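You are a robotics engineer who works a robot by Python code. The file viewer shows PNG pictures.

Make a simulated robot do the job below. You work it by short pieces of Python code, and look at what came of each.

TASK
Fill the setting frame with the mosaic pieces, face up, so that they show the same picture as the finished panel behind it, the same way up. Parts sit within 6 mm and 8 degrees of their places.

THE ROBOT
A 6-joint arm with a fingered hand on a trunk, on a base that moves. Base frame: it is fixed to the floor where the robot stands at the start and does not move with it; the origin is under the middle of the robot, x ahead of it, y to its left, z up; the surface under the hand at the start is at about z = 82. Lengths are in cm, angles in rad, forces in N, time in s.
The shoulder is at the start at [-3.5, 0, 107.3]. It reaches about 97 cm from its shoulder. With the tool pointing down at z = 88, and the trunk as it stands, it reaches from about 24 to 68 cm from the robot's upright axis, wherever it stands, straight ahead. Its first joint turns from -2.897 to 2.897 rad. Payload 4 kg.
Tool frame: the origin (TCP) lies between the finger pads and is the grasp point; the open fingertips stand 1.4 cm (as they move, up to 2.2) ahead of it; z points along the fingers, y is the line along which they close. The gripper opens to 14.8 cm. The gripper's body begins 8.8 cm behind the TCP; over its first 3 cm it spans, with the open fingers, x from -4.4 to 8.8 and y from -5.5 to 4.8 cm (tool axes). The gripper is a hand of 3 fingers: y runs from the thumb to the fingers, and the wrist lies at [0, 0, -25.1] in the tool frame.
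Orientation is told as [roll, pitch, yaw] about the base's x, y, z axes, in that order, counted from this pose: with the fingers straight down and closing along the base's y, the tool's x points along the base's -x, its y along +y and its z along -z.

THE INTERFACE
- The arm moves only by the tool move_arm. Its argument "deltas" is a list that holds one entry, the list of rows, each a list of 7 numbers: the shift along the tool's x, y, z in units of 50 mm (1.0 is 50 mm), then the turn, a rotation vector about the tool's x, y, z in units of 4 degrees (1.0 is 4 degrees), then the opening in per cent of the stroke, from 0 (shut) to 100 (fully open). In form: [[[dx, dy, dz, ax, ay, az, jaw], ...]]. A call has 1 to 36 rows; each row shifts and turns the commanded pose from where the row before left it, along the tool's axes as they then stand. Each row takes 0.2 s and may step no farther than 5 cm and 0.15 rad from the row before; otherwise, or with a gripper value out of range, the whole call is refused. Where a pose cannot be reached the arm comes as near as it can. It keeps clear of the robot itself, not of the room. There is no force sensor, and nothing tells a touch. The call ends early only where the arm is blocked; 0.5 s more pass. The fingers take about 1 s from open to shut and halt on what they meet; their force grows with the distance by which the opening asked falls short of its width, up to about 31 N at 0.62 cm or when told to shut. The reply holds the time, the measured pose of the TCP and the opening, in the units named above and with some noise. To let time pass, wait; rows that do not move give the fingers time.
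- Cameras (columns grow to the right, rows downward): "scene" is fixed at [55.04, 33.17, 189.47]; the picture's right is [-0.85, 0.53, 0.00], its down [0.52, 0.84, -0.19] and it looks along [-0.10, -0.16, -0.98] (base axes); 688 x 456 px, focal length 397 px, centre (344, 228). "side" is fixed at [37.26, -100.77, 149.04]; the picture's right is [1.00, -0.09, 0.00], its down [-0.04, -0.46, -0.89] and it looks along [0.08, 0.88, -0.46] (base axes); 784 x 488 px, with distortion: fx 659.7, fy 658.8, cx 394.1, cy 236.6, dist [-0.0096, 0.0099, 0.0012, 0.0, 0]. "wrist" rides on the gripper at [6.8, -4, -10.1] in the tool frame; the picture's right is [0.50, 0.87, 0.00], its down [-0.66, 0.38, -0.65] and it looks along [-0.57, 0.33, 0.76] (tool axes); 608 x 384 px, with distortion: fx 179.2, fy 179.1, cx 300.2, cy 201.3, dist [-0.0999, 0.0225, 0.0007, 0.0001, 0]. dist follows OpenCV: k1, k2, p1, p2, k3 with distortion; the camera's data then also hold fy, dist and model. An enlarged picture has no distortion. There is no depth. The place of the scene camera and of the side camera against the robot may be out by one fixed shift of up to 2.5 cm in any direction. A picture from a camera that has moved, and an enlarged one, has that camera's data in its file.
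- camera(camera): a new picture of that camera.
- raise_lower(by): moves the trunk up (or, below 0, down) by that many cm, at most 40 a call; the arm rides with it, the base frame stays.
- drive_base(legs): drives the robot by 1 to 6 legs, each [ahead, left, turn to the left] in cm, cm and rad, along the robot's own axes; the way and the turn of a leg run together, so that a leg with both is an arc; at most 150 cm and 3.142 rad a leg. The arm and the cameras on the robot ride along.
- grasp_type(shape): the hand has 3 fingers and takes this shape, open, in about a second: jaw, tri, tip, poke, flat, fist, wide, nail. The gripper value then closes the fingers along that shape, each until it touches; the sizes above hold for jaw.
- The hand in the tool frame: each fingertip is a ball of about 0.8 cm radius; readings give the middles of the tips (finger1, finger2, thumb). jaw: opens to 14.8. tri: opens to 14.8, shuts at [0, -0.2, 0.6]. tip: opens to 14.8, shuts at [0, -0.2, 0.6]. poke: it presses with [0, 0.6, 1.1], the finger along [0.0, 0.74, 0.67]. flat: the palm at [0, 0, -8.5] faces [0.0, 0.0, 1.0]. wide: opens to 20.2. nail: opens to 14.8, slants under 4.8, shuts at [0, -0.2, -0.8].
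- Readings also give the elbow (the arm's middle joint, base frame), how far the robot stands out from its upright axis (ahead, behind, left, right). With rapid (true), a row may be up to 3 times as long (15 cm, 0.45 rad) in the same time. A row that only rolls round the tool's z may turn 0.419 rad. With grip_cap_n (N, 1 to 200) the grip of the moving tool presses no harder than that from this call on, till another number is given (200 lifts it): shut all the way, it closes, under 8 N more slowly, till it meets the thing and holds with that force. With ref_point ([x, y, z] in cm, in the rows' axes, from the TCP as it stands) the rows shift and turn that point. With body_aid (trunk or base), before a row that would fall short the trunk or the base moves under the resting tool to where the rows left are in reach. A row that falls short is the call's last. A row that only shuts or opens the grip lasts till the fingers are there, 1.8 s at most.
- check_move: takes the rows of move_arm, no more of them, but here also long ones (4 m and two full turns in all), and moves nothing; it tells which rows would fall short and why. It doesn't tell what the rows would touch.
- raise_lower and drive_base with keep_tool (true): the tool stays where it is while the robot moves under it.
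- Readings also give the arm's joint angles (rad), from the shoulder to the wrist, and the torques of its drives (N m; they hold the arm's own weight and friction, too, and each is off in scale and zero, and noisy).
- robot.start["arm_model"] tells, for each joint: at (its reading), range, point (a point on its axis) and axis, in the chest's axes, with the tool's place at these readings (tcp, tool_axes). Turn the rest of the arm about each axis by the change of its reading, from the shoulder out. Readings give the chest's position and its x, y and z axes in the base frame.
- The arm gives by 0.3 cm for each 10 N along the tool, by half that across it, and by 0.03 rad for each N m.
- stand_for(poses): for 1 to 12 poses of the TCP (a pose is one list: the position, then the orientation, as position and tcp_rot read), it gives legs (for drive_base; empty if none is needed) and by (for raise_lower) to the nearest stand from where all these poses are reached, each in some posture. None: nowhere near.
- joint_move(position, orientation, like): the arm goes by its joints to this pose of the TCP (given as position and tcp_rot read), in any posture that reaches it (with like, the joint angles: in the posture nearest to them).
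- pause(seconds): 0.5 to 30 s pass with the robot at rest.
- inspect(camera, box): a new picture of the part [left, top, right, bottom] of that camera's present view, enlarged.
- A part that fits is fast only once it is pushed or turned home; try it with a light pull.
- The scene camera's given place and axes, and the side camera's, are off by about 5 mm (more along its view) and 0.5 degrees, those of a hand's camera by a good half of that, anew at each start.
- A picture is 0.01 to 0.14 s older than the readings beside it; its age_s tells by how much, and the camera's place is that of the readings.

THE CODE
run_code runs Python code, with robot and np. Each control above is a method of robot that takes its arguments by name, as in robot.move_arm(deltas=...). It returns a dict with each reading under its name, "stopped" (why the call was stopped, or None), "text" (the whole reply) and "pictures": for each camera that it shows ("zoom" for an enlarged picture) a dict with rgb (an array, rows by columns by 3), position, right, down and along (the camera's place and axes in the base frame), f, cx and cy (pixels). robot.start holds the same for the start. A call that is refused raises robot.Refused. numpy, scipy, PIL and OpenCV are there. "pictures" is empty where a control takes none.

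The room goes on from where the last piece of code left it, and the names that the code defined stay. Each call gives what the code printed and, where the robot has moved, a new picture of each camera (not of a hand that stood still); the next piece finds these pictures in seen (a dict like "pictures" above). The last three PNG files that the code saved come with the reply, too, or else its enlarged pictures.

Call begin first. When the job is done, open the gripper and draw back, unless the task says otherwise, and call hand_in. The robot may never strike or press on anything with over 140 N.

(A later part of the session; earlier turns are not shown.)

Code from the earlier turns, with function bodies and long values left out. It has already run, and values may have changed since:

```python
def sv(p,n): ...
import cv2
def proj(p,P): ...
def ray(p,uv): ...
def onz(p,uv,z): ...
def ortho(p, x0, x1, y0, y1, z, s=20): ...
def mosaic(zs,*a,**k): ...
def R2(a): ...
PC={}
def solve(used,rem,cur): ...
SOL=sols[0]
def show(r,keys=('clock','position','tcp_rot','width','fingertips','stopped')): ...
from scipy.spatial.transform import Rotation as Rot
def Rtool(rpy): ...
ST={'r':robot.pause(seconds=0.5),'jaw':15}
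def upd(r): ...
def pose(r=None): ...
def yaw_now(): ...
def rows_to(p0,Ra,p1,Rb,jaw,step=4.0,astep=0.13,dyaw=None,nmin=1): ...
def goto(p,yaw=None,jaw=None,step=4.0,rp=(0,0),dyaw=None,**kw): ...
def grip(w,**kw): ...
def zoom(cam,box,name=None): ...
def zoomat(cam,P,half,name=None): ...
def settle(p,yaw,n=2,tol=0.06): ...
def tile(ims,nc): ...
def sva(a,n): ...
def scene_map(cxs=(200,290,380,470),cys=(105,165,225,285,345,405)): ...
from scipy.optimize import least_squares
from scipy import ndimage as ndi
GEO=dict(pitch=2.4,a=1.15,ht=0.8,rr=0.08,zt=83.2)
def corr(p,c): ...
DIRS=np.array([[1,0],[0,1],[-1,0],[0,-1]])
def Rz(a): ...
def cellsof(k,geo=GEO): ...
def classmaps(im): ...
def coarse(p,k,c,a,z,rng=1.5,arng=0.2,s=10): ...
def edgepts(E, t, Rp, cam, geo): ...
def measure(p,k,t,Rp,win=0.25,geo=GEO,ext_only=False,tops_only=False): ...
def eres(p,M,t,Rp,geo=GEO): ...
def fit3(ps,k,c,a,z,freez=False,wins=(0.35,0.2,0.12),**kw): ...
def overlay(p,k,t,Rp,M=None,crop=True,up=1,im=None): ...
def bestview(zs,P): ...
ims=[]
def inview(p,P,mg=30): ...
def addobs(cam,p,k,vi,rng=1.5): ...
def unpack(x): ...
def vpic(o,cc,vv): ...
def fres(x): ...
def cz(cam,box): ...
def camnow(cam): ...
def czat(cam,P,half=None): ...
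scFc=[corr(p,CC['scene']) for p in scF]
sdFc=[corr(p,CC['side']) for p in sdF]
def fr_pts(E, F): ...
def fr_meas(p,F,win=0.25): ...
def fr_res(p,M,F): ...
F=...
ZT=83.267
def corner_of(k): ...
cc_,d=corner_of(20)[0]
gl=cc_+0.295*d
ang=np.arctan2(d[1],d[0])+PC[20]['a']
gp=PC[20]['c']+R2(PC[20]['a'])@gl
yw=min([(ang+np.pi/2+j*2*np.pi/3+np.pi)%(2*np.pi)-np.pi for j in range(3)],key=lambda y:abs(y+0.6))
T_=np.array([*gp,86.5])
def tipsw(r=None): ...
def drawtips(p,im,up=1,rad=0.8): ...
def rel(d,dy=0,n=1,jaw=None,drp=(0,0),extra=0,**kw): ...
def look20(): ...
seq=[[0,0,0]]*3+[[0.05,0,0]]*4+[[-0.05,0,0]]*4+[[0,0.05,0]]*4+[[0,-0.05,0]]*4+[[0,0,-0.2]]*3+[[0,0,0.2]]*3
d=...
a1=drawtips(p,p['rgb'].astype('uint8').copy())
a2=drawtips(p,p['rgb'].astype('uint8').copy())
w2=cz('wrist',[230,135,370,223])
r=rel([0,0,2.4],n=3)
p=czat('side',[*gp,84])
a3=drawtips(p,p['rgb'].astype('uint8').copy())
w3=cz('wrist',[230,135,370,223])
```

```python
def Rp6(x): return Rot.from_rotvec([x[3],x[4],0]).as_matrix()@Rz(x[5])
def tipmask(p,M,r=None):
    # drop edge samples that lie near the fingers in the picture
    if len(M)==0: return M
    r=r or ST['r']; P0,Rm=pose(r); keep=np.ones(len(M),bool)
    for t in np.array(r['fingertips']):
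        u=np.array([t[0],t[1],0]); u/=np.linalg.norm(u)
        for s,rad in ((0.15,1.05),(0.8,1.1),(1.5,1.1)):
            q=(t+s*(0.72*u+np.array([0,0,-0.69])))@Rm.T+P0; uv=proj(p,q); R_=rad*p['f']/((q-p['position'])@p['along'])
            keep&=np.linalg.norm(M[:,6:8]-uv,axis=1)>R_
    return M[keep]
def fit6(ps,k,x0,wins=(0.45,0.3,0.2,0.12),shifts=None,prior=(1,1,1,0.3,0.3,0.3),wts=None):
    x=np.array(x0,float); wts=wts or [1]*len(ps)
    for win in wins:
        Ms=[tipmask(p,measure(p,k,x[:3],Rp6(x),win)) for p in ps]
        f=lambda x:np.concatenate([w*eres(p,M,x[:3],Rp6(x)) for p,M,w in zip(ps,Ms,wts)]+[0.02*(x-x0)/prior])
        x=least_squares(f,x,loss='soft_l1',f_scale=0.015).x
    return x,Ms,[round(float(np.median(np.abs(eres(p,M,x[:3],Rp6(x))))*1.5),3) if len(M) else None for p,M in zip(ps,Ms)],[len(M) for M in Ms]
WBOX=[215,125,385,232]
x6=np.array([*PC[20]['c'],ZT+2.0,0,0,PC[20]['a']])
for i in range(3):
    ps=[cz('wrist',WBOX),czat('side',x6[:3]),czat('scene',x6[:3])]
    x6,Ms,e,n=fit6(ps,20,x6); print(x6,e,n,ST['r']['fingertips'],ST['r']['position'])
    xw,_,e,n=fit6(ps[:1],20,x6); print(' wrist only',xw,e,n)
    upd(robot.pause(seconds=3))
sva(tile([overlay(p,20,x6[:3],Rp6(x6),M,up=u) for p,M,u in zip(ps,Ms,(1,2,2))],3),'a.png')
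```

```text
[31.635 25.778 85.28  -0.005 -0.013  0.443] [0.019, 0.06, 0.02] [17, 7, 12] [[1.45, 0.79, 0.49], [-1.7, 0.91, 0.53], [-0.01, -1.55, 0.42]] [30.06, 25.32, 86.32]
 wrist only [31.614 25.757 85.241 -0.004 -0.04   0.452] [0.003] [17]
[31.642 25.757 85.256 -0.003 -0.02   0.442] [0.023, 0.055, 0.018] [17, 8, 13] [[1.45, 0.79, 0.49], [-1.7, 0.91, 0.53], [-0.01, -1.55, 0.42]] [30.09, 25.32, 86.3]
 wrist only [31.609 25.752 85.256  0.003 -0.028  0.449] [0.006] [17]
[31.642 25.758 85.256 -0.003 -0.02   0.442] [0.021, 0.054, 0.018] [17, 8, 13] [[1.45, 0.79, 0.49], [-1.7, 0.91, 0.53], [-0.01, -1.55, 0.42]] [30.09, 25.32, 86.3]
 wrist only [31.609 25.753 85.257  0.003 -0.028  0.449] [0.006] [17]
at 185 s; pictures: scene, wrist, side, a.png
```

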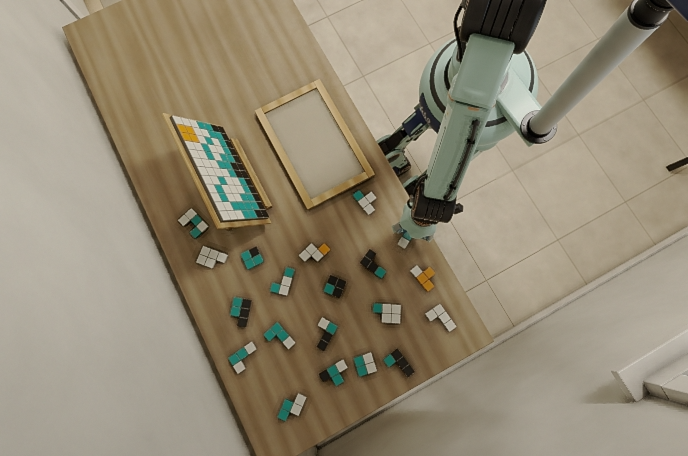

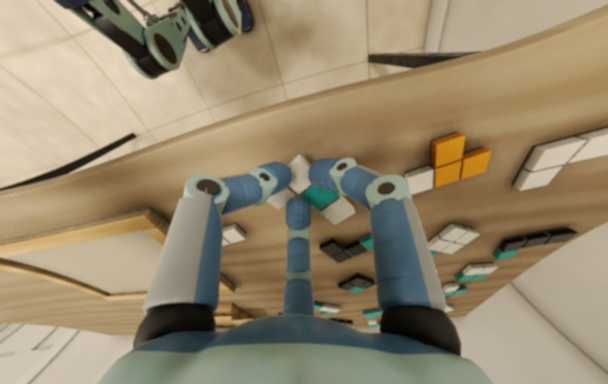

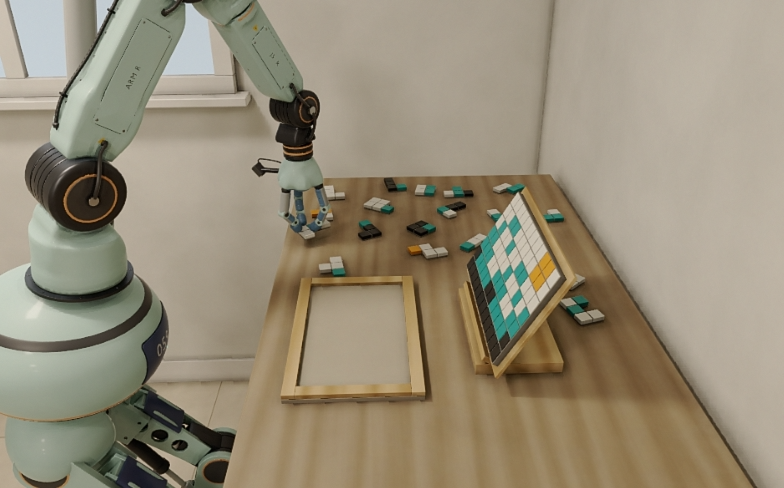

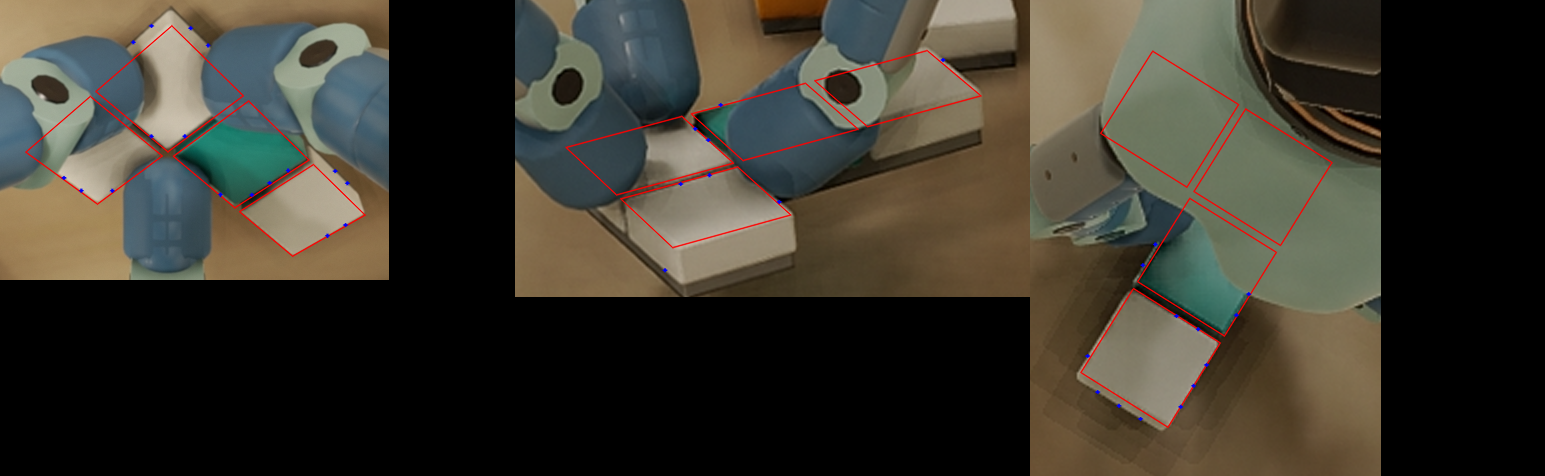

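```python
def fortho(p,F,z,x0=-12,x1=12,y0=-18,y1=18,s=30):
    H=int(round((x1-x0)*s)); W=int(round((y1-y0)*s))
    X=x1-(np.arange(H)+.5)/s; Y=y1-(np.arange(W)+.5)/s
    Q=np.stack([np.repeat(X[:,None],W,1),np.repeat(Y[None],H,0)],-1)@R2(F[2]).T+F[:2]
    P=np.concatenate([Q,np.full((H,W,1),z)],-1); uv=proj(p,P).astype('float32')-0.5; h,w=p['rgb'].shape[:2]
    ok=(uv[...,0]>=1)&(uv[...,0]<w-2)&(uv[...,1]>=1)&(uv[...,1]<h-2)&(((P-p['position'])@p['along'])>0)
    im=cv2.remap(np.asarray(p['rgb']).astype('uint8'),uv[...,0],uv[...,1],cv2.INTER_LINEAR); im[~ok]=0
    return im,ok
def fmosaic(zs,F,z,**k):
    acc=0;ws=0
    for p in zs:
        im,ok=fortho(p,F,z,**k); w=np.minimum(cv2.distanceTransform(ok.astype('uint8'),cv2.DIST_L2,3),1000)**2
        acc=acc+im*w[...,None]; ws=ws+w
    return (acc/np.maximum(ws,1e-6)[...,None]).astype('uint8')
for nm,zs_ in (('scene',scFc),('side',sdFc)):
    im=fmosaic(zs_,F,83.756,s=50).astype(float); Y=18-(np.arange(im.shape[1])+.5)/50; X=12-(np.arange(im.shape[0])+.5)/50
    def pk(pr,ax,lo,hi):
        g=np.linalg.norm(ndi.gaussian_filter1d(pr,1.5,axis=0,order=1),axis=1); i=[j for j in range(1,len(g)-1) if g[j]>g[j-1] and g[j]>=g[j+1] and g[j]>1.8 and lo<abs(ax[j])<hi]
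        return [(round(float(ax[j]),2),round(float(g[j]),1)) for j in i]
    for a,b in ((2,7),(-7,-2)): print(nm,'y edges',pk(im[(X>a)&(X<b)].mean(0),Y,12.8,18))
    for a,b in ((6,13),(-13,-6)): print(nm,'x edges',pk(im[:,(Y>a)&(Y<b)].mean(1),X,7.8,11))
    for a,b in ((14.9,16),(-15.9,-14.8)):
        pr=im[:,(Y>a)&(Y<b)].mean(1).sum(1); print(' seams',[round(float(X[m_][np.argmin(pr[m_])]),2) for m_ in ((X>8)&(X<9),(X<-8)&(X>-9))])
```

```text
scene y edges [(17.11, 8.5), (16.75, 11.4), (16.67, 5.4), (16.53, 25.0), (14.55, 10.6), (-13.13, 2.7), (-13.27, 3.2), (-13.51, 2.3), (-13.67, 4.8), (-13.91, 2.8), (-14.03, 3.5), (-14.19, 2.1), (-14.39, 19.1), (-16.37, 14.3), (-16.93, 2.4)]
scene y edges [(17.09, 8.9), (16.93, 3.9), (16.75, 9.5), (16.67, 3.6), (16.51, 23.5), (14.53, 8.9), (-13.31, 2.6), (-13.51, 2.2), (-13.69, 4.2), (-14.01, 8.9), (-14.19, 2.4), (-14.39, 20.7), (-16.37, 11.2)]
scene x edges [(10.99, 6.1), (10.77, 4.0), (10.41, 27.8), (8.53, 2.7), (8.45, 11.3), (8.13, 2.9), (7.91, 2.1), (-7.93, 29.3), (-8.09, 5.6), (-8.21, 2.6), (-8.33, 8.7), (-8.49, 30.2), (-10.35, 2.5), (-10.45, 21.5)]
scene x edges [(10.99, 6.0), (10.79, 3.0), (10.43, 25.4), (8.55, 1.8), (8.43, 20.4), (8.27, 2.3), (8.13, 4.3), (7.91, 3.3), (-7.91, 11.3), (-8.11, 6.4), (-8.35, 9.5), (-8.51, 30.0), (-10.45, 13.8), (-10.75, 2.4)]
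 seams [8.41, -8.49]
 seams [8.41, -8.49]
side y edges [(16.47, 6.6), (14.43, 10.5), (14.23, 2.3), (13.41, 7.7), (13.27, 16.3), (-13.91, 3.3), (-14.43, 5.5), (-16.31, 7.5), (-16.43, 6.4), (-17.15, 9.7), (-17.29, 11.0), (-17.37, 4.1), (-17.79, 2.3), (-17.95, 2.2)]
side y edges [(17.75, 2.0), (17.57, 2.3), (17.33, 1.9), (16.47, 24.7), (14.61, 2.8), (14.41, 12.5), (14.23, 2.5), (13.41, 6.7), (13.27, 16.2), (-13.91, 1.9), (-14.41, 4.2), (-16.33, 6.4), (-16.45, 10.3), (-17.17, 7.2), (-17.29, 11.9), (-17.39, 7.2), (-17.85, 2.3), (-17.93, 2.2)]
side x edges [(10.79, 2.7), (10.41, 30.3), (8.53, 2.9), (8.45, 15.8), (8.37, 6.6), (7.97, 2.2), (-7.93, 30.8), (-8.25, 3.6), (-8.35, 11.3), (-8.51, 26.8), (-10.37, 2.7), (-10.45, 21.1)]
side x edges [(10.91, 1.9), (10.75, 3.1), (10.41, 31.1), (8.43, 19.2), (8.35, 4.3), (8.03, 4.2), (7.91, 2.3), (-7.93, 13.9), (-8.27, 4.0), (-8.35, 14.1), (-8.51, 24.5), (-10.45, 19.9)]
 seams [8.41, -8.49]
 seams [8.41, -8.47]
at 185 s; pictures: none, as the robot has not moved
```

```python
F[:2]=F[:2]+R2(F[2])@np.array([-0.02,0.062]); F[3:]=[8.46,14.46,83.725,83.02]
ZF=84.04; TH=1.02; PL={}
def nominal(k):
    q,cs=SOL[k]; c=(np.array(cs).mean(0)-[3,5.5])*2.4
    return np.array([*(F[:2]+R2(F[2])@c),F[2]+q*np.pi/2])
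def wrap(a): return (a+np.pi)%(2*np.pi)-np.pi
def dev(k,x):
    n=nominal(k); return np.array([*(R2(F[2]).T@(np.array(x[:2])-n[:2])),wrap(x[-1]-n[2])])
def undev(k,d):
    n=nominal(k); return np.array([*(n[:2]+R2(F[2])@np.array(d[:2])),n[2]+d[2]])
def pboxes(k,t,Rp): return [(t+Rp@np.array([*c,-TH/2]),Rp,np.array([1.07,1.07,TH/2-0.04])) for c in cellsof(k)]
def fboxes():
    Rf=Rz(F[2]); c=np.array([*F[:2],F[5]-0.75])
    return [(c+Rf@np.array([s*9.45,0,0]),Rf,np.array([0.96,16.4,0.72])) for s in(1,-1)]+[(c+Rf@np.array([0,s*15.45,0]),Rf,np.array([10.4,0.96,0.72])) for s in(1,-1)]
def blocked(P,cam,boxes,grow=0.0):
    out=np.zeros(len(P),bool); D=cam-P; D=D/np.linalg.norm(D,axis=1)[:,None]
    for c,Rb,h in boxes:
        o=(P-c)@Rb; d=D@Rb; d=np.where(np.abs(d)<1e-9,1e-9,d); t1=(-h-grow-o)/d; t2=(h+grow-o)/d
        tn=np.minimum(t1,t2).max(1); tf=np.maximum(t1,t2).min(1); out|=(tn<tf)&(tf>0.02)
    return out
def fingerfree(p,uv,r=None):
    r=r or ST['r']; P0,Rm=pose(r); keep=np.ones(len(uv),bool)
    for t in np.array(r['fingertips']):
        u=np.array([t[0],t[1],0]); rr_=np.linalg.norm(u); u/=rr_; zz=np.array([0,0,-1.])
        k1=t+1.9*u+1.5*zz; k2=u*(4.2+0.55*rr_)+4.4*zz; k3=u*3.8+9*zz
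        ch=[(t+0.15*u+0.05*zz,1.03),(t+0.7*u+0.55*zz,1.1),(t+1.2*u+1.0*zz,1.1),(k1,1.05)]+[(k1+(k2-k1)*s,0.95) for s in(.33,.66,1)]+[(k2+(k3-k2)*s,0.95) for s in(.25,.5)]
        if p.get('cam')!='wrist': ch+=[(zz*h,rad) for h,rad in((12,5.0),(15,4.3),(19,3.5),(25,5))]
        for q,rad in ch:
            q=q@Rm.T+P0; dep=(q-p['position'])@p['along']
            if dep>1.5: keep&=np.linalg.norm(uv-proj(p,q),axis=1)>rad*p['f']/dep
    return keep
def measure2(p,k,t,Rp,win,boxes=(),gboxes=(),tops_only=False,ss=(-0.76,-0.38,0,0.38,0.76),hw=0.15,fingers=True,r=None):
    g=PC[k]['g']; gs={tuple(x) for x in g}; gc=g-g.mean(0); cl=Rp.T@(p['position']-t); E=[];cols=[]
    for x,xc,col in zip(g,gc,PC[k]['col']):
        for d in DIRS:
            v=cl-np.append(xc*2.4+d*GEO['a'],0); th=np.arctan2(v[:2]@d,v[2]); ext=tuple(x+d) not in gs
            if th>0.0 and (not ext or tops_only): continue
            for s in ss: E.append([*xc,*d,s,float(th>0.0)]); cols.append(col)
    if not E: return np.zeros((0,12))
    E=np.array(E); im=p.setdefault('f32',np.asarray(p['rgb']).astype('float32')); h,w=im.shape[:2]
    E1=E.copy(); E1[:,4]+=hw
    P=edgepts(E,t,Rp,p['position'],GEO); dep=(P-p['position'])@p['along']
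    if dep.min()<2: return np.zeros((0,12))
    uv=proj(p,P); tv=proj(p,edgepts(E1,t,Rp,p['position'],GEO))-uv
    ok=(uv[:,0]>5)&(uv[:,0]<w-5)&(uv[:,1]>5)&(uv[:,1]<h-5)
    if not ok.any(): return np.zeros((0,12))
    N3=np.column_stack([E[:,2:4],np.zeros(len(E))])@Rp.T
    nv=np.stack([-tv[:,1],tv[:,0]],1); nv/=np.linalg.norm(nv,axis=1)[:,None]
    o=proj(p,P+0.1*N3)-uv; nv*=np.sign((o*nv).sum(1))[:,None]
    Pq=P-np.outer(E[:,5],[0,0,0.12])
    ok&=~blocked(Pq,p['position'],list(boxes)+pboxes(k,t,Rp))
    if len(gboxes): ok&=~blocked(P,p['position'],gboxes,0.25)
    if fingers: ok&=fingerfree(p,uv,r)
    sc=p['f']/dep; res=[]
    for i in np.nonzero(ok)[0]:
        W_=max(win*sc[i],2.0); ds=np.arange(-W_-0.08*sc[i]-2,W_+2.01,0.5)
        pts=uv[i]+ds[:,None,None]*nv[i]+np.linspace(-1,1,7)[None,:,None]*tv[i]-0.5
        if pts.min()<1 or pts[...,0].max()>w-2 or pts[...,1].max()>h-2: continue
        pr=cv2.remap(im,pts[...,0].astype('float32'),pts[...,1].astype('float32'),cv2.INTER_LINEAR).mean(1)
        ins=pr[:4].mean(0); c=cols[i]; mx=ins.max()+1e-3; sat=(mx-ins.min())/mx
        if c=='W': good=sat<0.23 and mx>85 and ins[0]>ins[1]-3
        elif c=='T': good=(ins[1]-ins[0])/mx>0.17 and ins[1]>ins[2]-3
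        elif c=='O': good=sat>0.55 and ins[0]>ins[1]+12
        else: good=mx<95 and sat<0.45 and ins[0]>ins[2]-6
        if not good: continue
        gr=ndi.gaussian_filter1d(pr,1.6,axis=0,order=1)*2
        if c=='W': e=-gr[:,2]*0.7-gr[:,1]*0.3
        elif c=='T': e=-(gr[:,1]*0.5+gr[:,2]*0.5-gr[:,0]*1.15)
        elif c=='O': e=-(gr[:,0]-gr[:,2])
        else: e=gr[:,0]*1.0-gr[:,2]*0.4
        e=np.where(np.abs(ds)<=W_,e,-9); j=int(np.argmax(e))
        if e[j]<(2.0 if c=='K' else 3) or e[j-1]==-9 or e[j+1]==-9: continue
        out=pr[min(j+6,len(pr)-1)]
        if out[2]>out[0]+12 and out[2]>out[1]+3: continue
        dj=0.5*(e[j-1]-e[j+1])/(e[j-1]-2*e[j]+e[j+1]-1e-9)
        res.append([*E[i],*(uv[i]+(ds[j]+dj*0.5)*nv[i]),*nv[i],sc[i],0.5 if c=='K' else 1.0])
    return np.array(res).reshape(-1,12)
def plbox(skip=None): return sum([pboxes(j,np.array([*x[:2],ZF]),Rz(x[2])) for j,x in PL.items() if j!=skip],[])
def landmarks(p,win,held,near=None,rad=99):
    L=[]; pb=plbox()
    M=fr_meas(p,F,win)
    if len(M):
        P=fr_pts(M[:,:4],F); M=M[~blocked(P,p['position'],held+pb,0.22)&fingerfree(p,M[:,4:6])]
    if len(M): L.append(('F',M))
    for j,x in PL.items():
        if near is not None and np.linalg.norm(x[:2]-near[:2])>rad: continue
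        M=measure2(p,j,np.array([*x[:2],ZF]),Rz(x[2]),win,gboxes=held,tops_only=True,ss=(-0.55,0,0.55),hw=0.25)
        if len(M): L.append((j,M))
    return L
def lres(p,L): return np.concatenate([np.zeros(0)]+[0.7*fr_res(p,M,F) if j=='F' else eres(p,M,np.array([*PL[j][:2],ZF]),Rz(PL[j][2])) for j,M in L])
def camT(p):
    T=np.eye(4); T[:3,:3]=np.stack([p['right'],p['down'],p['along']],1); T[:3,3]=p['position']; return T
def xT(x): T=np.eye(4); T[:3,:3]=Rp6(x); T[:3,3]=x[:3]; return T
def Tx(T):
    z=T[:3,2]; ax=np.cross([0,0,1],z); rv=ax/(np.linalg.norm(ax)+1e-12)*np.arccos(np.clip(z[2],-1,1))
    Q=Rot.from_rotvec(rv).as_matrix().T@T[:3,:3]; return np.array([*T[:3,3],rv[0],rv[1],np.arctan2(Q[1,0],Q[0,0])])
def wcorr(p,c):
    # world-frame shift c[:3] and small turn c[3:] about the TCP
    q=dict(p); Rm=Rot.from_rotvec(c[3:]).as_matrix(); o=p['tcp']
    q['position']=o+Rm@(p['position']-o)+c[:3]
    for a in('right','down','along'): q[a]=Rm@p[a]
    return q
H={'wc':np.zeros(6)}
def wz(box):
    p=cz('wrist',box); p['cam']='wrist'; p['tcp']=np.array(ST['r']['position']); p['f32']=np.asarray(p['rgb']).astype('float32'); return p
def look(wins=(0.25,0.15,0.1),lm=True,static=True,pri=(0.15,0.15,0.15,0.03,0.03,0.03)):
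    k=H['k']; wt=wz(WBOX); ww=[wz([150,20,450,210]),wz([60,60,540,363])] if lm else []
    c0=H['wc'].copy() if lm else np.zeros(6); x0=Tx(camT(wcorr(wt,c0))@H['T']); x=np.concatenate([x0,c0])
    st=[czat('side',x0[:3]),czat('scene',x0[:3])] if static else []
    for p in st: p['f32']=np.asarray(p['rgb']).astype('float32')
    ob=plbox()+fboxes() if lm else []
    for win in wins:
        t,Rp=x[:3],Rp6(x); held=pboxes(k,t,Rp)
        Mw=measure2(wcorr(wt,x[6:]),k,t,Rp,win,ob); Ms=[measure2(p,k,t,Rp,win,ob,ss=(-0.66,-0.22,0.22,0.66),hw=0.2) for p in st]
        Ls=[landmarks(wcorr(p,x[6:]),win,held,t,13) for p in ww]
        def parts(x):
            t,Rp=x[:3],Rp6(x)
            return [eres(wcorr(wt,x[6:]),Mw,t,Rp)]+[eres(p,M,t,Rp) for p,M in zip(st,Ms)]+[lres(wcorr(p,x[6:]),L) for p,L in zip(ww,Ls)]
        def f(x):
            xp=Tx(camT(wcorr(wt,x[6:]))@H['T']); d=x[:6]-xp; d[5]=wrap(d[5]); pa=parts(x)
            ws=[1.0]+[0.6]*len(st)+[0.6,0.35][:len(ww)]
            return np.concatenate([a*w for a,w in zip(pa,ws)]+[0.015*d/pri,0.015*(x[6:]-c0*[1,1,1,0,0,0])/[.08,.08,.06,.003,.003,.003]])
        x=least_squares(f,x,loss='soft_l1',f_scale=0.015,x_scale=[1,1,1,.1,.1,.1]*2,max_nfev=12).x
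    Tn=np.linalg.inv(camT(wcorr(wt,x[6:])))@xT(x[:6]); sl=x[:6]-Tx(camT(wcorr(wt,x[6:]))@H['T']); sl[5]=wrap(sl[5])
    H['T']=Tn; H['x']=x[:6].copy(); H['slip']=sl; H['c']=x[6:].copy()
    if lm: H['wc']=0.5*H['wc']+0.5*x[6:]*[1,1,1,0,0,0]
    H['pics']=[wcorr(wt,x[6:])]+st; H['M']=[Mw]+Ms; H['ww']=[wcorr(p,x[6:]) for p in ww]; H['L']=Ls
    H['q']=[(len(a),round(float(np.median(np.abs(a))*1.5),3) if len(a) else 0) for a in parts(x)]
    return H['x']
def report(tag=''):
    k=H['k']; x=H['x']; zs_=(np.column_stack([cellsof(k),np.zeros(len(cellsof(k)))])@Rp6(x).T)[:,2]+x[2]-ZF
    print(tag,'dev',dev(k,x),'h %.2f (%.2f..%.2f)'%(x[2]-ZF,zs_.min(),zs_.max()),'tilt',x[3:5],'slip',H['slip'][:3].round(2),'c',H['c'][:3].round(2),H['q'])
def dbg(name='a.png'):
    k=H['k']; x=H['x']; ims=[overlay(p,k,x[:3],Rp6(x),M,crop=False) for p,M in zip(H['pics'],H['M'])]
    for p,L in list(zip(H['ww'],H['L']))[:1]:
        im=p['rgb'].astype('uint8').copy()
        for j,M in L:
            for m_ in M: cv2.circle(im,tuple(np.round(m_[4:6] if j=='F' else m_[6:8]).astype(int)),1,(255,0,0),-1)
        ims.append(im)
    sva(tile([i[:456,:700] for i in ims],2),name)
def toolT(r=None):
    p,Rm=pose(r); T=np.eye(4); T[:3,:3]=Rm; T[:3,3]=p; return T
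def movepiece(xt,step=4.0,gain=1.0,dyaw=None,level=True,x=None):
    # move the hand so that the held piece goes from its last estimate to xt=(x,y,z,yaw)
    x=H['x'] if x is None else x
    Tt=xT([xt[0],xt[1],xt[2],0 if level else x[3],0 if level else x[4],xt[3]])
    Tn=Tt@np.linalg.inv(xT(x))@toolT(); p0,Ra=pose()
    rows=rows_to(p0,Ra,Tn[:3,3],Tn[:3,:3],ST['jaw'],step,dyaw=dyaw)
    for i in range(0,len(rows),36): r=upd(robot.move_arm(deltas=[rows[i:i+36]]))
    H['x']=Tx(toolT()@np.linalg.inv(Tn)@Tt)
    return r
H['k']=20; H['T']=np.linalg.inv(camT(wz(WBOX)))@xT(x6); look(lm=False); print(H['x'],H['q'])
n=nominal(20); print(n, np.degrees(wrap(n[2]-H['x'][5])))
movepiece([*H['x'][:2],87,H['x'][5]],level=False)
movepiece([40,10,87,H['x'][5]-2.0],step=1.5,dyaw=-2.0,level=False)
dy=(n[2]-H['x'][5])%(2*np.pi)-2*np.pi; print(dy)
r=movepiece([n[0]-0.3,n[1],86.5,n[2]],step=1.5,dyaw=dy,level=False); print(r['joint angles'])
look(wins=(0.35,0.25,0.15,0.1)); report(); dbg()
```

```text
[31.675 25.739 85.298 -0.    -0.037  0.449] [(32, 0.012), (20, 0.007), (19, 0.016)]
[45.165 -3.337  3.08 ] 150.72980215622428
-1.6553761759526235
[0.075, 0.398, 0.0, 1.881, 0.009, 0.625, 2.841]
 dev [-0.164  0.044  0.003] h 2.55 (2.43..2.65) tilt [ 0.016 -0.038] slip [-0.06  0.02 -0.08] c [0.12 0.1  0.  ] [(29, 0.012), (25, 0.011), (13, 0.021), (17, 0.005), (39, 0.024)]
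at 192 s; pictures: scene, wrist, side, a.png
```

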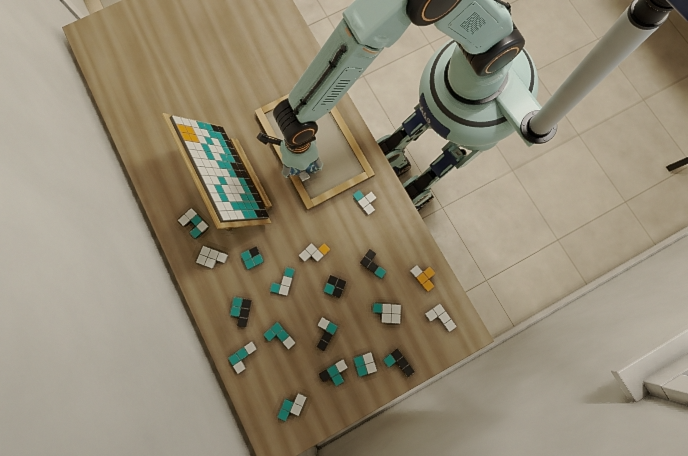

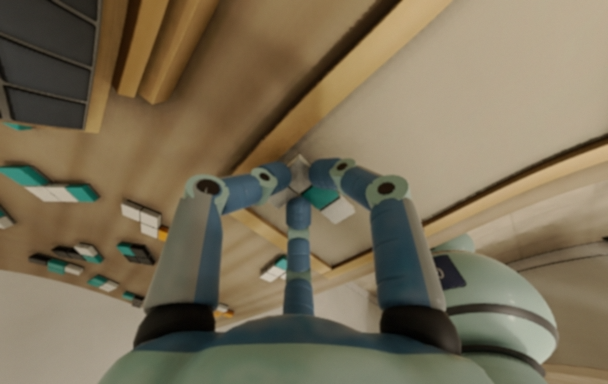

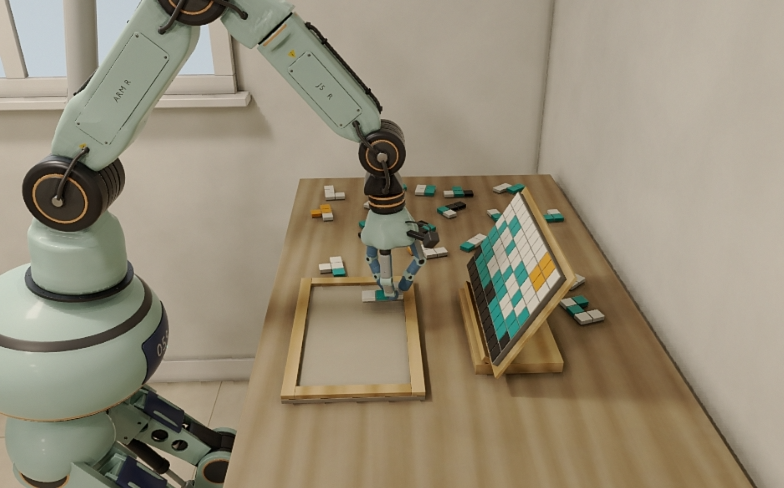

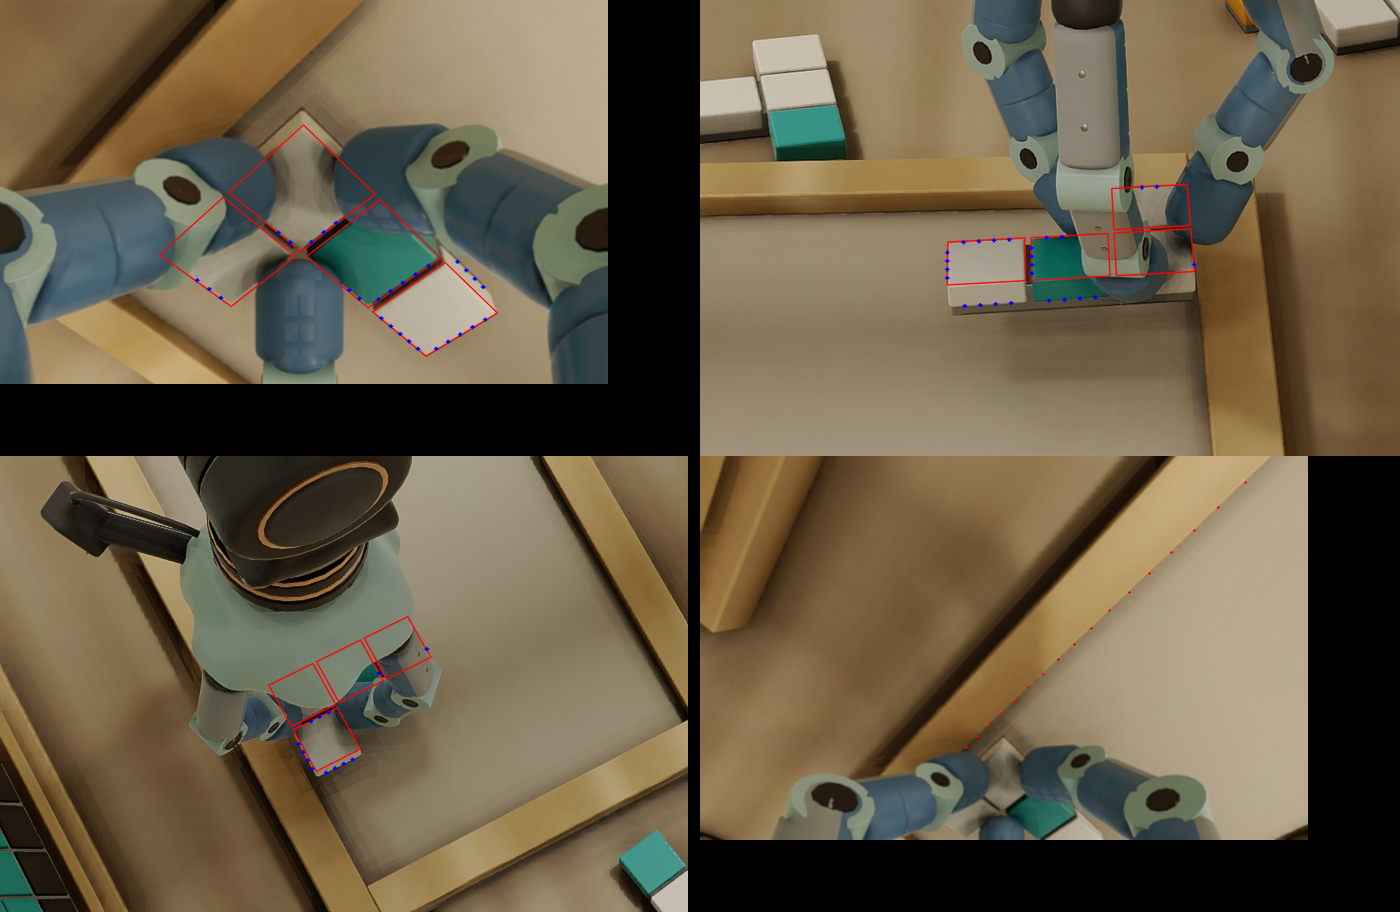

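```python
def servo(d,h,tol=0.05,atol=0.01,ztol=0.1,n=8,verbose=True):
    k=H['k']; xt=undev(k,d)
    for i in range(n):
        e=dev(k,H['x'])-d; ez=H['x'][2]-ZF-h
        if np.abs(e[:2]).max()<tol and abs(e[2])<atol and abs(ez)<ztol and np.abs(H['x'][3:5]).max()<0.02: return True
        x=H['x']; tl=x[3:5]*(np.abs(x[3:5])>0.008); ya=wrap(xt[2]-x[5]); ya=ya if abs(ya)>atol*0.6 else 0
        Tt=xT([xt[0],xt[1],ZF+h,x[3]-tl[0],x[4]-tl[1],x[5]+ya]); Tn=Tt@np.linalg.inv(xT(x))@toolT(); p0,Ra=pose()
        upd(robot.move_arm(deltas=[rows_to(p0,Ra,Tn[:3,3],Tn[:3,:3],ST['jaw'],0.5)+[[0,0,0,0,0,0,ST['jaw']]]]))
        look()
        if verbose: report(' s%d'%i)
    return False
print(servo(np.array([-0.1,0.05,0]),1.1,tol=0.1))
print(servo(np.array([-0.1,0.05,0]),0.4,tol=0.1))
print(servo(np.array([0.04,0.05,0]),0.25,tol=0.04)); dbg()
```

```text
s0 dev [-0.054  0.236 -0.001] h 0.99 (0.96..1.01) tilt [ 0.002 -0.009] slip [ 0.04 -0.03  0.05] c [0.01 0.05 0.08] [(30, 0.007), (26, 0.011), (12, 0.012), (14, 0.004), (31, 0.017)]
 s1 dev [-0.122 -0.069 -0.004] h 1.06 (1.06..1.07) tilt [0.001 0.003] slip [-0.01 -0.   -0.01] c [0.13 0.03 0.04] [(30, 0.011), (26, 0.017), (12, 0.016), (14, 0.007), (39, 0.025)]
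 s2 dev [-0.087  0.029 -0.003] h 1.12 (1.10..1.14) tilt [-0.002  0.008] slip [-0.01  0.01 -0.01] c [ 0.12 -0.04  0.03] [(29, 0.007), (23, 0.009), (12, 0.015), (14, 0.005), (40, 0.03)]
True
 s0 dev [-0.132  0.06  -0.001] h 0.49 (0.47..0.51) tilt [-0.004  0.006] slip [0.01 0.   0.  ] c [-0.01  0.03  0.11] [(29, 0.009), (26, 0.012), (11, 0.008), (14, 0.008), (39, 0.018)]
True
 s0 dev [ 0.013 -0.028  0.003] h 0.22 (0.20..0.25) tilt [-0.003  0.007] slip [-0.03  0.02 -0.04] c [0.13 0.   0.05] [(29, 0.012), (24, 0.008), (11, 0.004), (12, 0.003), (37, 0.018)]
 s1 dev [0.088 0.131 0.   ] h 0.18 (0.16..0.20) tilt [-0.003  0.006] slip [-0.02  0.01 -0.01] c [0.2  0.07 0.07] [(29, 0.011), (24, 0.01), (11, 0.001), (12, 0.007), (37, 0.014)]
 s2 dev [0.135 0.042 0.   ] h 0.39 (0.22..0.65) tilt [-0.002  0.086] slip [0.08 0.01 0.  ] c [ 0.01 -0.04 -0.03] [(25, 0.012), (23, 0.011), (10, 0.011), (12, 0.009), (38, 0.017)]
 s3 dev [ 0.053 -0.152  0.001] h 0.08 (0.07..0.10) tilt [0.006 0.006] slip [-0.02 -0.15 -0.31] c [ 0.07 -0.    0.13] [(20, 0.005), (17, 0.008), (2, 0.013), (12, 0.001), (31, 0.022)]
 s4 dev [ 0.055 -0.058  0.001] h 0.01 (-0.01..0.03) tilt [0.004 0.008] slip [ 0.05 -0.2  -0.09] c [-0.01  0.08  0.14] [(14, 0.005), (22, 0.009), (2, 0.018), (12, 0.005), (36, 0.03)]
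 s5 dev [ 0.058 -0.225 -0.007] h 0.14 (0.13..0.15) tilt [ 0.005 -0.002] slip [-0.01 -0.13 -0.26] c [ 0.18 -0.1   0.35] [(17, 0.008), (25, 0.009), (0, 0), (12, 0.011), (38, 0.022)]
 s6 dev [ 0.057 -0.257 -0.012] h 0.17 (0.13..0.20) tilt [ 0.004 -0.011] slip [ 0.03 -0.28 -0.05] c [ 0.16 -0.18  0.3 ] [(14, 0.006), (27, 0.01), (0, 0), (12, 0.018), (37, 0.023)]
 s7 dev [ 0.05  -0.291 -0.008] h 0.17 (0.15..0.18) tilt [ 0.005 -0.004] slip [-0.08 -0.19 -0.16] c [ 0.17 -0.31  0.35] [(13, 0.012), (31, 0.009), (0, 0), (12, 0.02), (37, 0.027)]
False
at 202 s; pictures: scene, wrist, side, a.png
```

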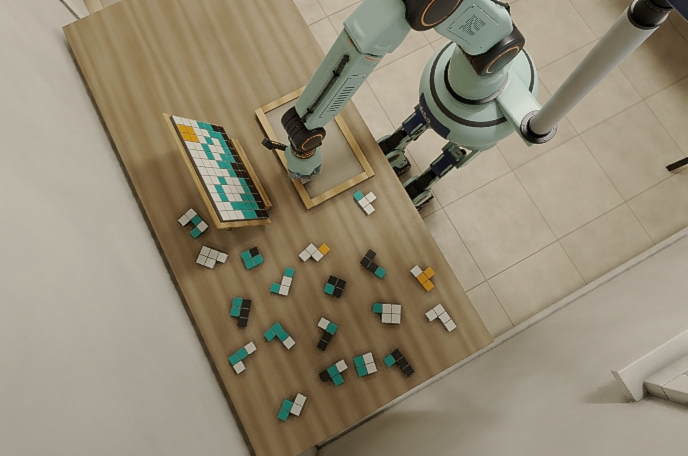

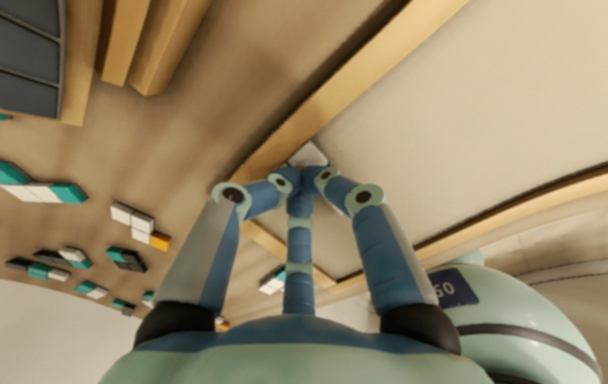

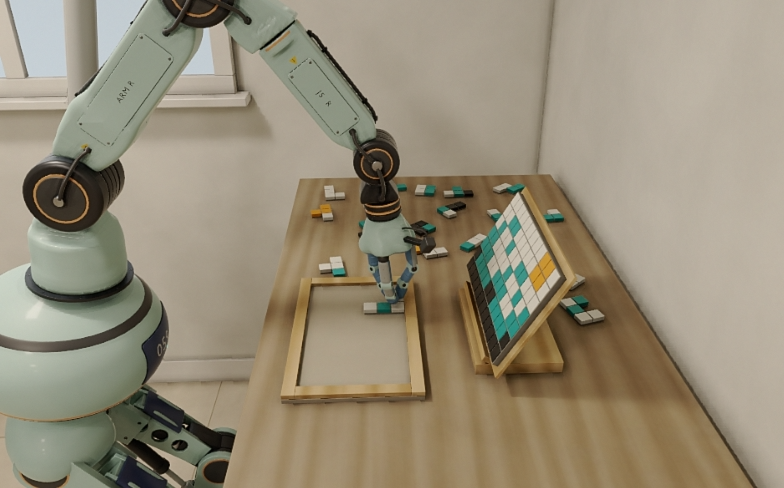

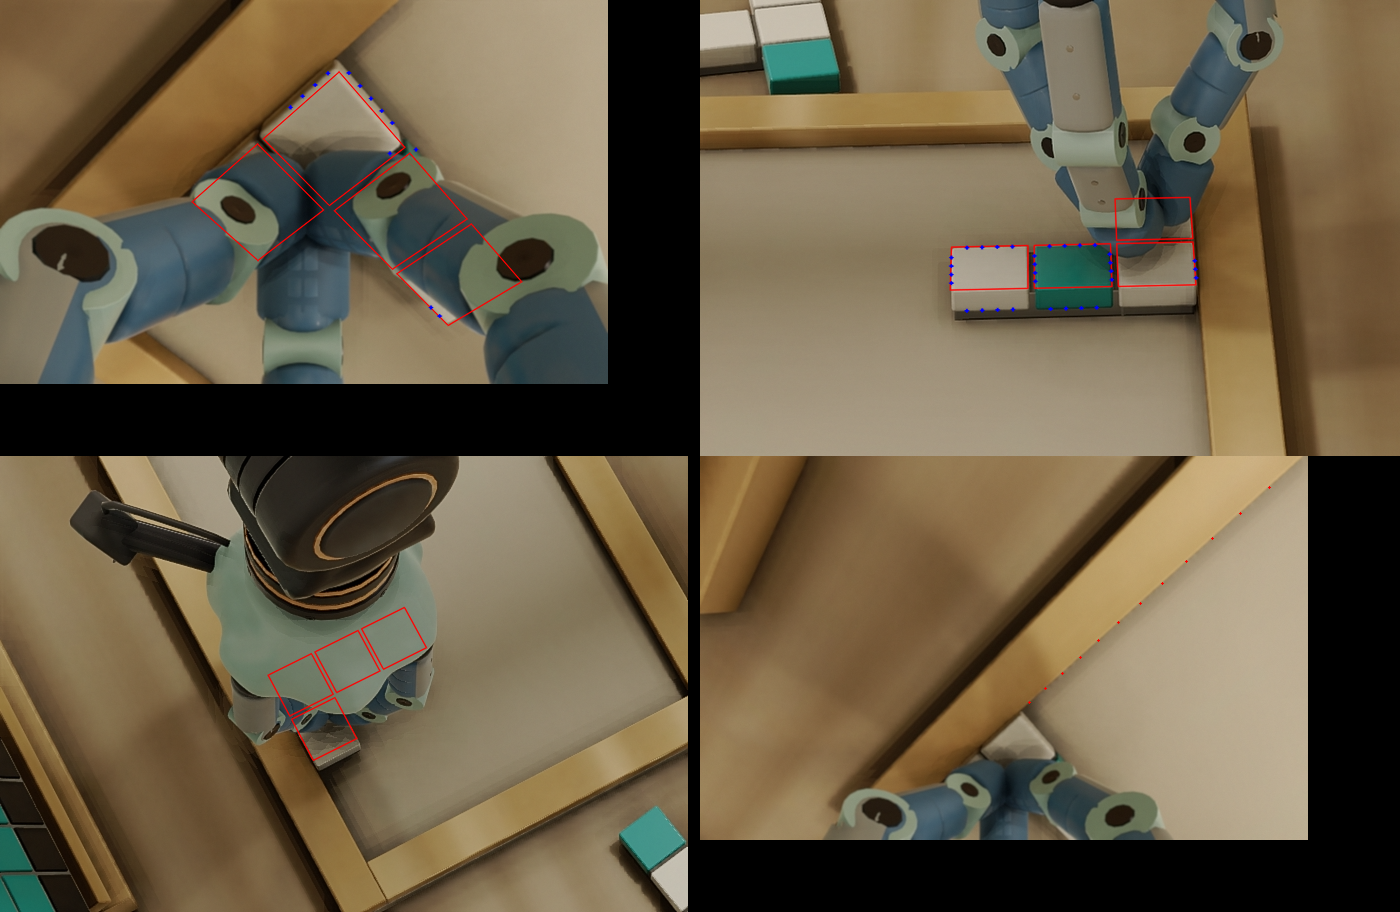

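```python
show(ST['r']); rel([0,0,3],n=3); grip(40)
goto([44,-16,92],dyaw=2.5,yaw=yaw_now()+2.5)
def locate(k,x0=None,rng=0.5,cams=('scene',),z=None,freez=False,verbose=True):
    z=ZF if z is None else z
    x0=nominal(k) if x0 is None else x0
    ps=[czat(c,[*x0[:2],z]) for c in cams]
    if rng:
        s_,c,a=coarse(ps[0],k,x0[:2],x0[2],z,rng,0.075); x=np.array([*c,a,z])
    else: x=np.array([*x0,z])
    ob=plbox(k)+fboxes()
    for win in (0.22,0.14,0.09):
        Ms=[measure2(p,k,x[[0,1,3]],Rz(x[2]),win,ob,ss=(-0.66,-0.22,0.22,0.66),hw=0.2) for p in ps]
        f=lambda x:np.concatenate([eres(p,M,x[[0,1,3]],Rz(x[2])) for p,M in zip(ps,Ms)]+[[(x[3]-z)*(0.02 if freez else 30)]])
        x=least_squares(f,x,loss='soft_l1',f_scale=0.015).x
    q=[(len(M),round(float(np.median(np.abs(eres(p,M,x[[0,1,3]],Rz(x[2]))))*1.5),3) if len(M) else 0) for p,M in zip(ps,Ms)]
    if verbose: print(k,cams,'dev',dev(k,x[:3]),'z %.3f'%x[3],q)
    H['loc']=(ps,Ms,x)
    return x
x=locate(20); locate(20,x[:3],0,('side',)); x=locate(20,x[:3],0,('scene','side'),freez=True)
ps,Ms,x=H['loc']; sva(tile([overlay(p,20,x[[0,1,3]],Rz(x[2]),M,up=3) for p,M in zip(ps,Ms)],2),'a.png')
```

```text
{'clock': 201.7, 'position': [46.43, -2.87, 86.01], 'tcp_rot': [-0.097, 0.051, 1.805], 'width': 0.01, 'fingertips': [[0.56, 0.4, 0.69], [-0.65, 0.41, 0.65], [-0.1, -0.58, 0.7]], 'stopped': None}
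20 ('scene',) dev [ 0.043 -0.066  0.005] z 84.040 [(52, 0.013)]
20 ('side',) dev [ 0.077 -0.028 -0.002] z 84.040 [(15, 0.008)]
20 ('scene', 'side') dev [ 0.048 -0.056  0.006] z 84.067 [(52, 0.014), (17, 0.015)]
at 208 s; pictures: scene, wrist, side, a.png
```

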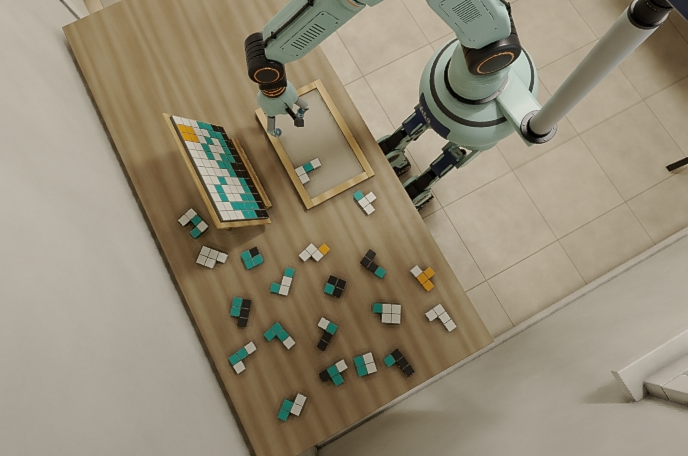

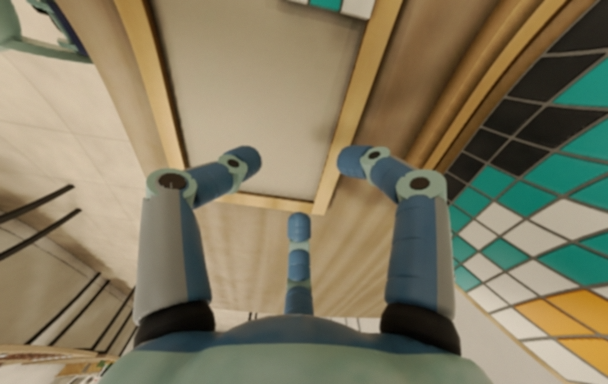

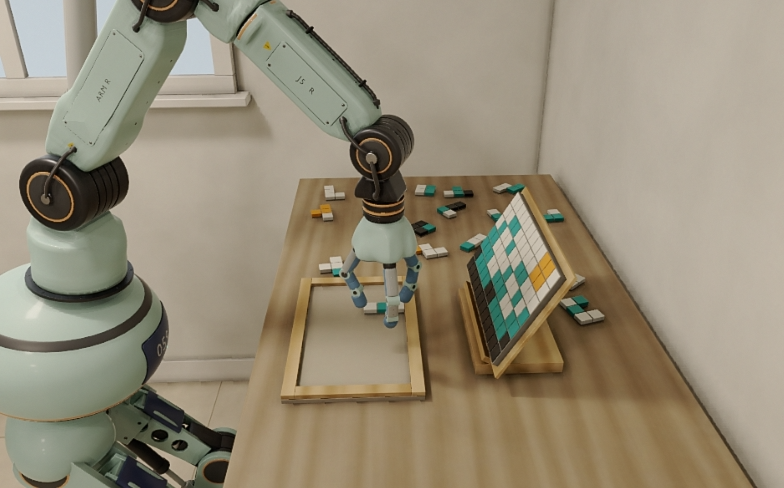

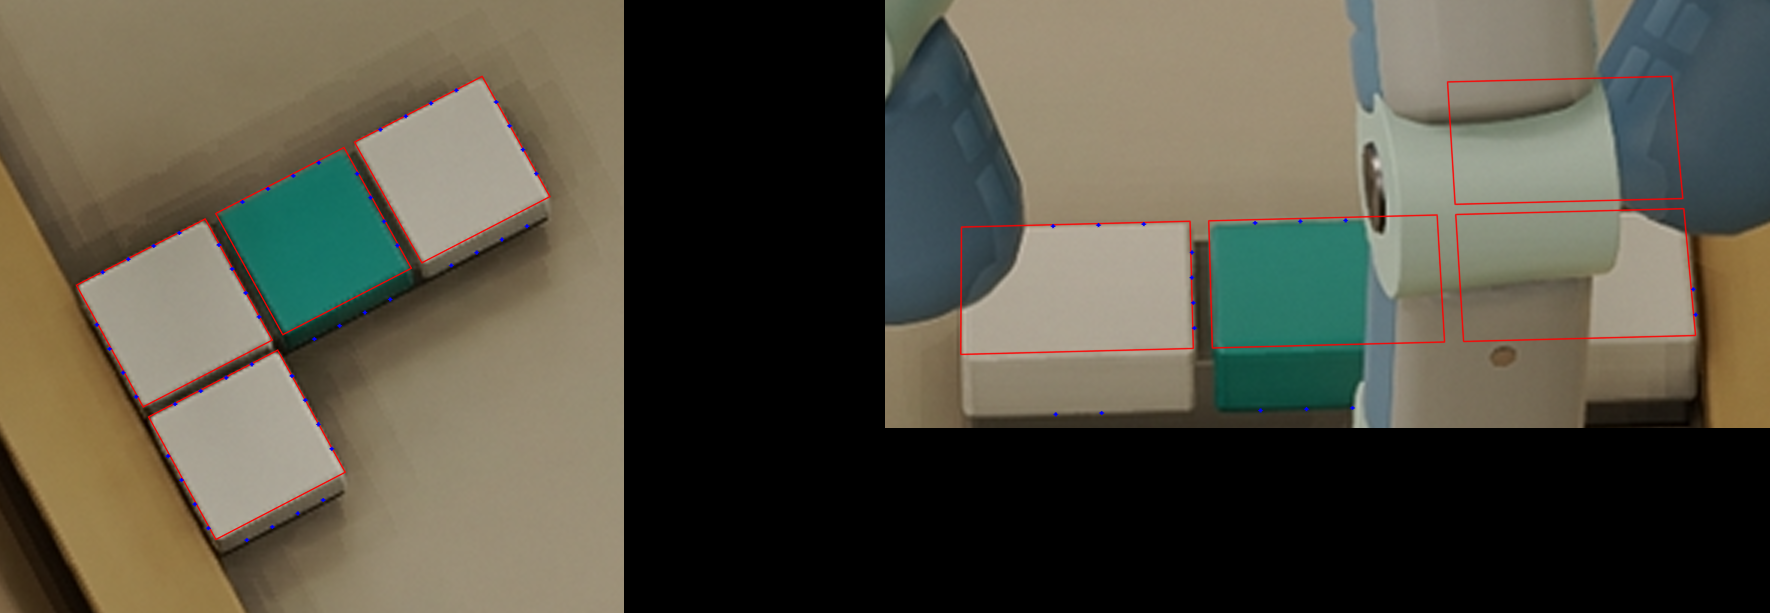

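```python
PL[20]=locate(20,x[:3],0,verbose=False)[:3]; ZF=84.055
def rects(k):
    g=PC[k]['g']; gs={tuple(x) for x in g}; m_=g.mean(0); R_=[]
    for x in g:
        for d in((1,0),(0,1),(1,1)):
            if all((x[0]+i,x[1]+j) in gs for i in range(d[0]+1) for j in range(d[1]+1)):
                R_.append([*((x+np.array(d)/2-m_)*2.4),1.11+1.2*d[0],1.11+1.2*d[1]])
    return np.array(R_)
def sdist(R_,P):
    d=P[...,None,:]-R_[:,:2]; q=np.abs(d)-R_[:,2:]; v=np.maximum(q,0)*np.sign(d); return np.linalg.norm(v,axis=-1),v
def graspsearch(k,top=4):
    R_=rects(k); rs=np.arange(6,0.5,-0.04); out=[]
    cs=np.stack(np.meshgrid(np.arange(-2,2.01,0.1),np.arange(-2,2.01,0.1)),-1).reshape(-1,2)
    tab={}
    for th in range(0,360,5):
        u=np.array([np.cos(np.radians(th)),np.sin(np.radians(th))]); P=cs[:,None]+rs[None,:,None]*u
        D,V=sdist(R_,P); dm=D.min(-1); hit=dm<0.8; j=hit.argmax(1); ok=hit.any(1)&(j>0); ii=np.arange(len(cs))
        Dj,Vj=D[ii,j],V[ii,j]; N=Vj/(Dj[...,None]+1e-9); near=Dj<0.88
        sa=np.degrees(np.arctan2(u[0]*N[...,1]-u[1]*N[...,0],N@u))
        lo=np.where(near,sa,999).min(1); hi=np.where(near,sa,-999).max(1); ang=np.where((lo<=0)&(hi>=0),0,np.minimum(abs(lo),abs(hi)))
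        nb=N[ii,Dj.argmin(1)]; convex=np.abs(nb).min(1)>0.02
        mg=np.ones(len(cs),bool)
        for s in(0.35,-0.35):
            D2,V2=sdist(R_,P[ii,j]+s*np.stack([-nb[:,1],nb[:,0]],1)); v=V2[ii,D2.argmin(1)]; mg&=np.abs(v).min(1)<0.02
        Pj=P[ii,j]; cl=np.minimum(sdist(R_,Pj+0.9*u)[0].min(1),sdist(R_,Pj+1.8*u)[0].min(1))
        tab[th]=(rs[j],ang,convex,mg,cl,ok)
    for th in range(0,120,5):
        T3=[tab[th+120*i] for i in range(3)]; r_,ang,cv,mg,cl,ok=[np.array([t[i] for t in T3]) for i in range(6)]
        cost=(ang.max(0)/30)**2+(np.ptp(r_,axis=0)/0.8)**2+1.5*cv.sum(0)+0.7*(~mg).sum(0)+(np.linalg.norm(cs,axis=1)/2.2)**2+8*np.maximum(1.3-cl,0).sum(0)+99*(~ok).any(0)
        i=cost.argmin(); out.append((cost[i],cs[i],th,r_[:,i],ang[:,i],cv[:,i],cl[:,i]))
    return sorted(out,key=lambda o:o[0])[:top]
import matplotlib
ims=[]
for k in (18,17,13,15,12,5):
    gsr=graspsearch(k,24); pick_=[]
    for o in gsr:
        if all(abs((o[2]-p_[2]+60)%120-60)>12 for p_ in pick_): pick_.append(o)
    for o in pick_[:4]:
        print(k,round(o[0],2),*o[1:])
        im=np.full((260,260,3),255,'uint8'); f_=lambda p:(int(130-p[1]*22),int(130-p[0]*22))
        for r_ in rects(k): cv2.rectangle(im,f_(r_[:2]-r_[2:]),f_(r_[:2]+r_[2:]),(120,120,120),-1)
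        for i in range(3):
            a_=np.radians(o[2]+120*i); q=o[1]+o[3][i]*np.array([np.cos(a_),np.sin(a_)]); cv2.circle(im,f_(q),18,(0,0,255),2); cv2.line(im,f_(o[1]),f_(q),(255,0,0),1)
        cv2.putText(im,'%d %.2f'%(k,o[0]),(5,15),0,0.5,(0,0,0)); ims.append(im)
sva(tile(ims,4),'a.png')
```

```text
Traceback (most recent call last):
  File "code24", line 32, in <module>
    import matplotlib
ModuleNotFoundError: No module named 'matplotlib'
at 208 s; pictures: 485_zoom.png
```

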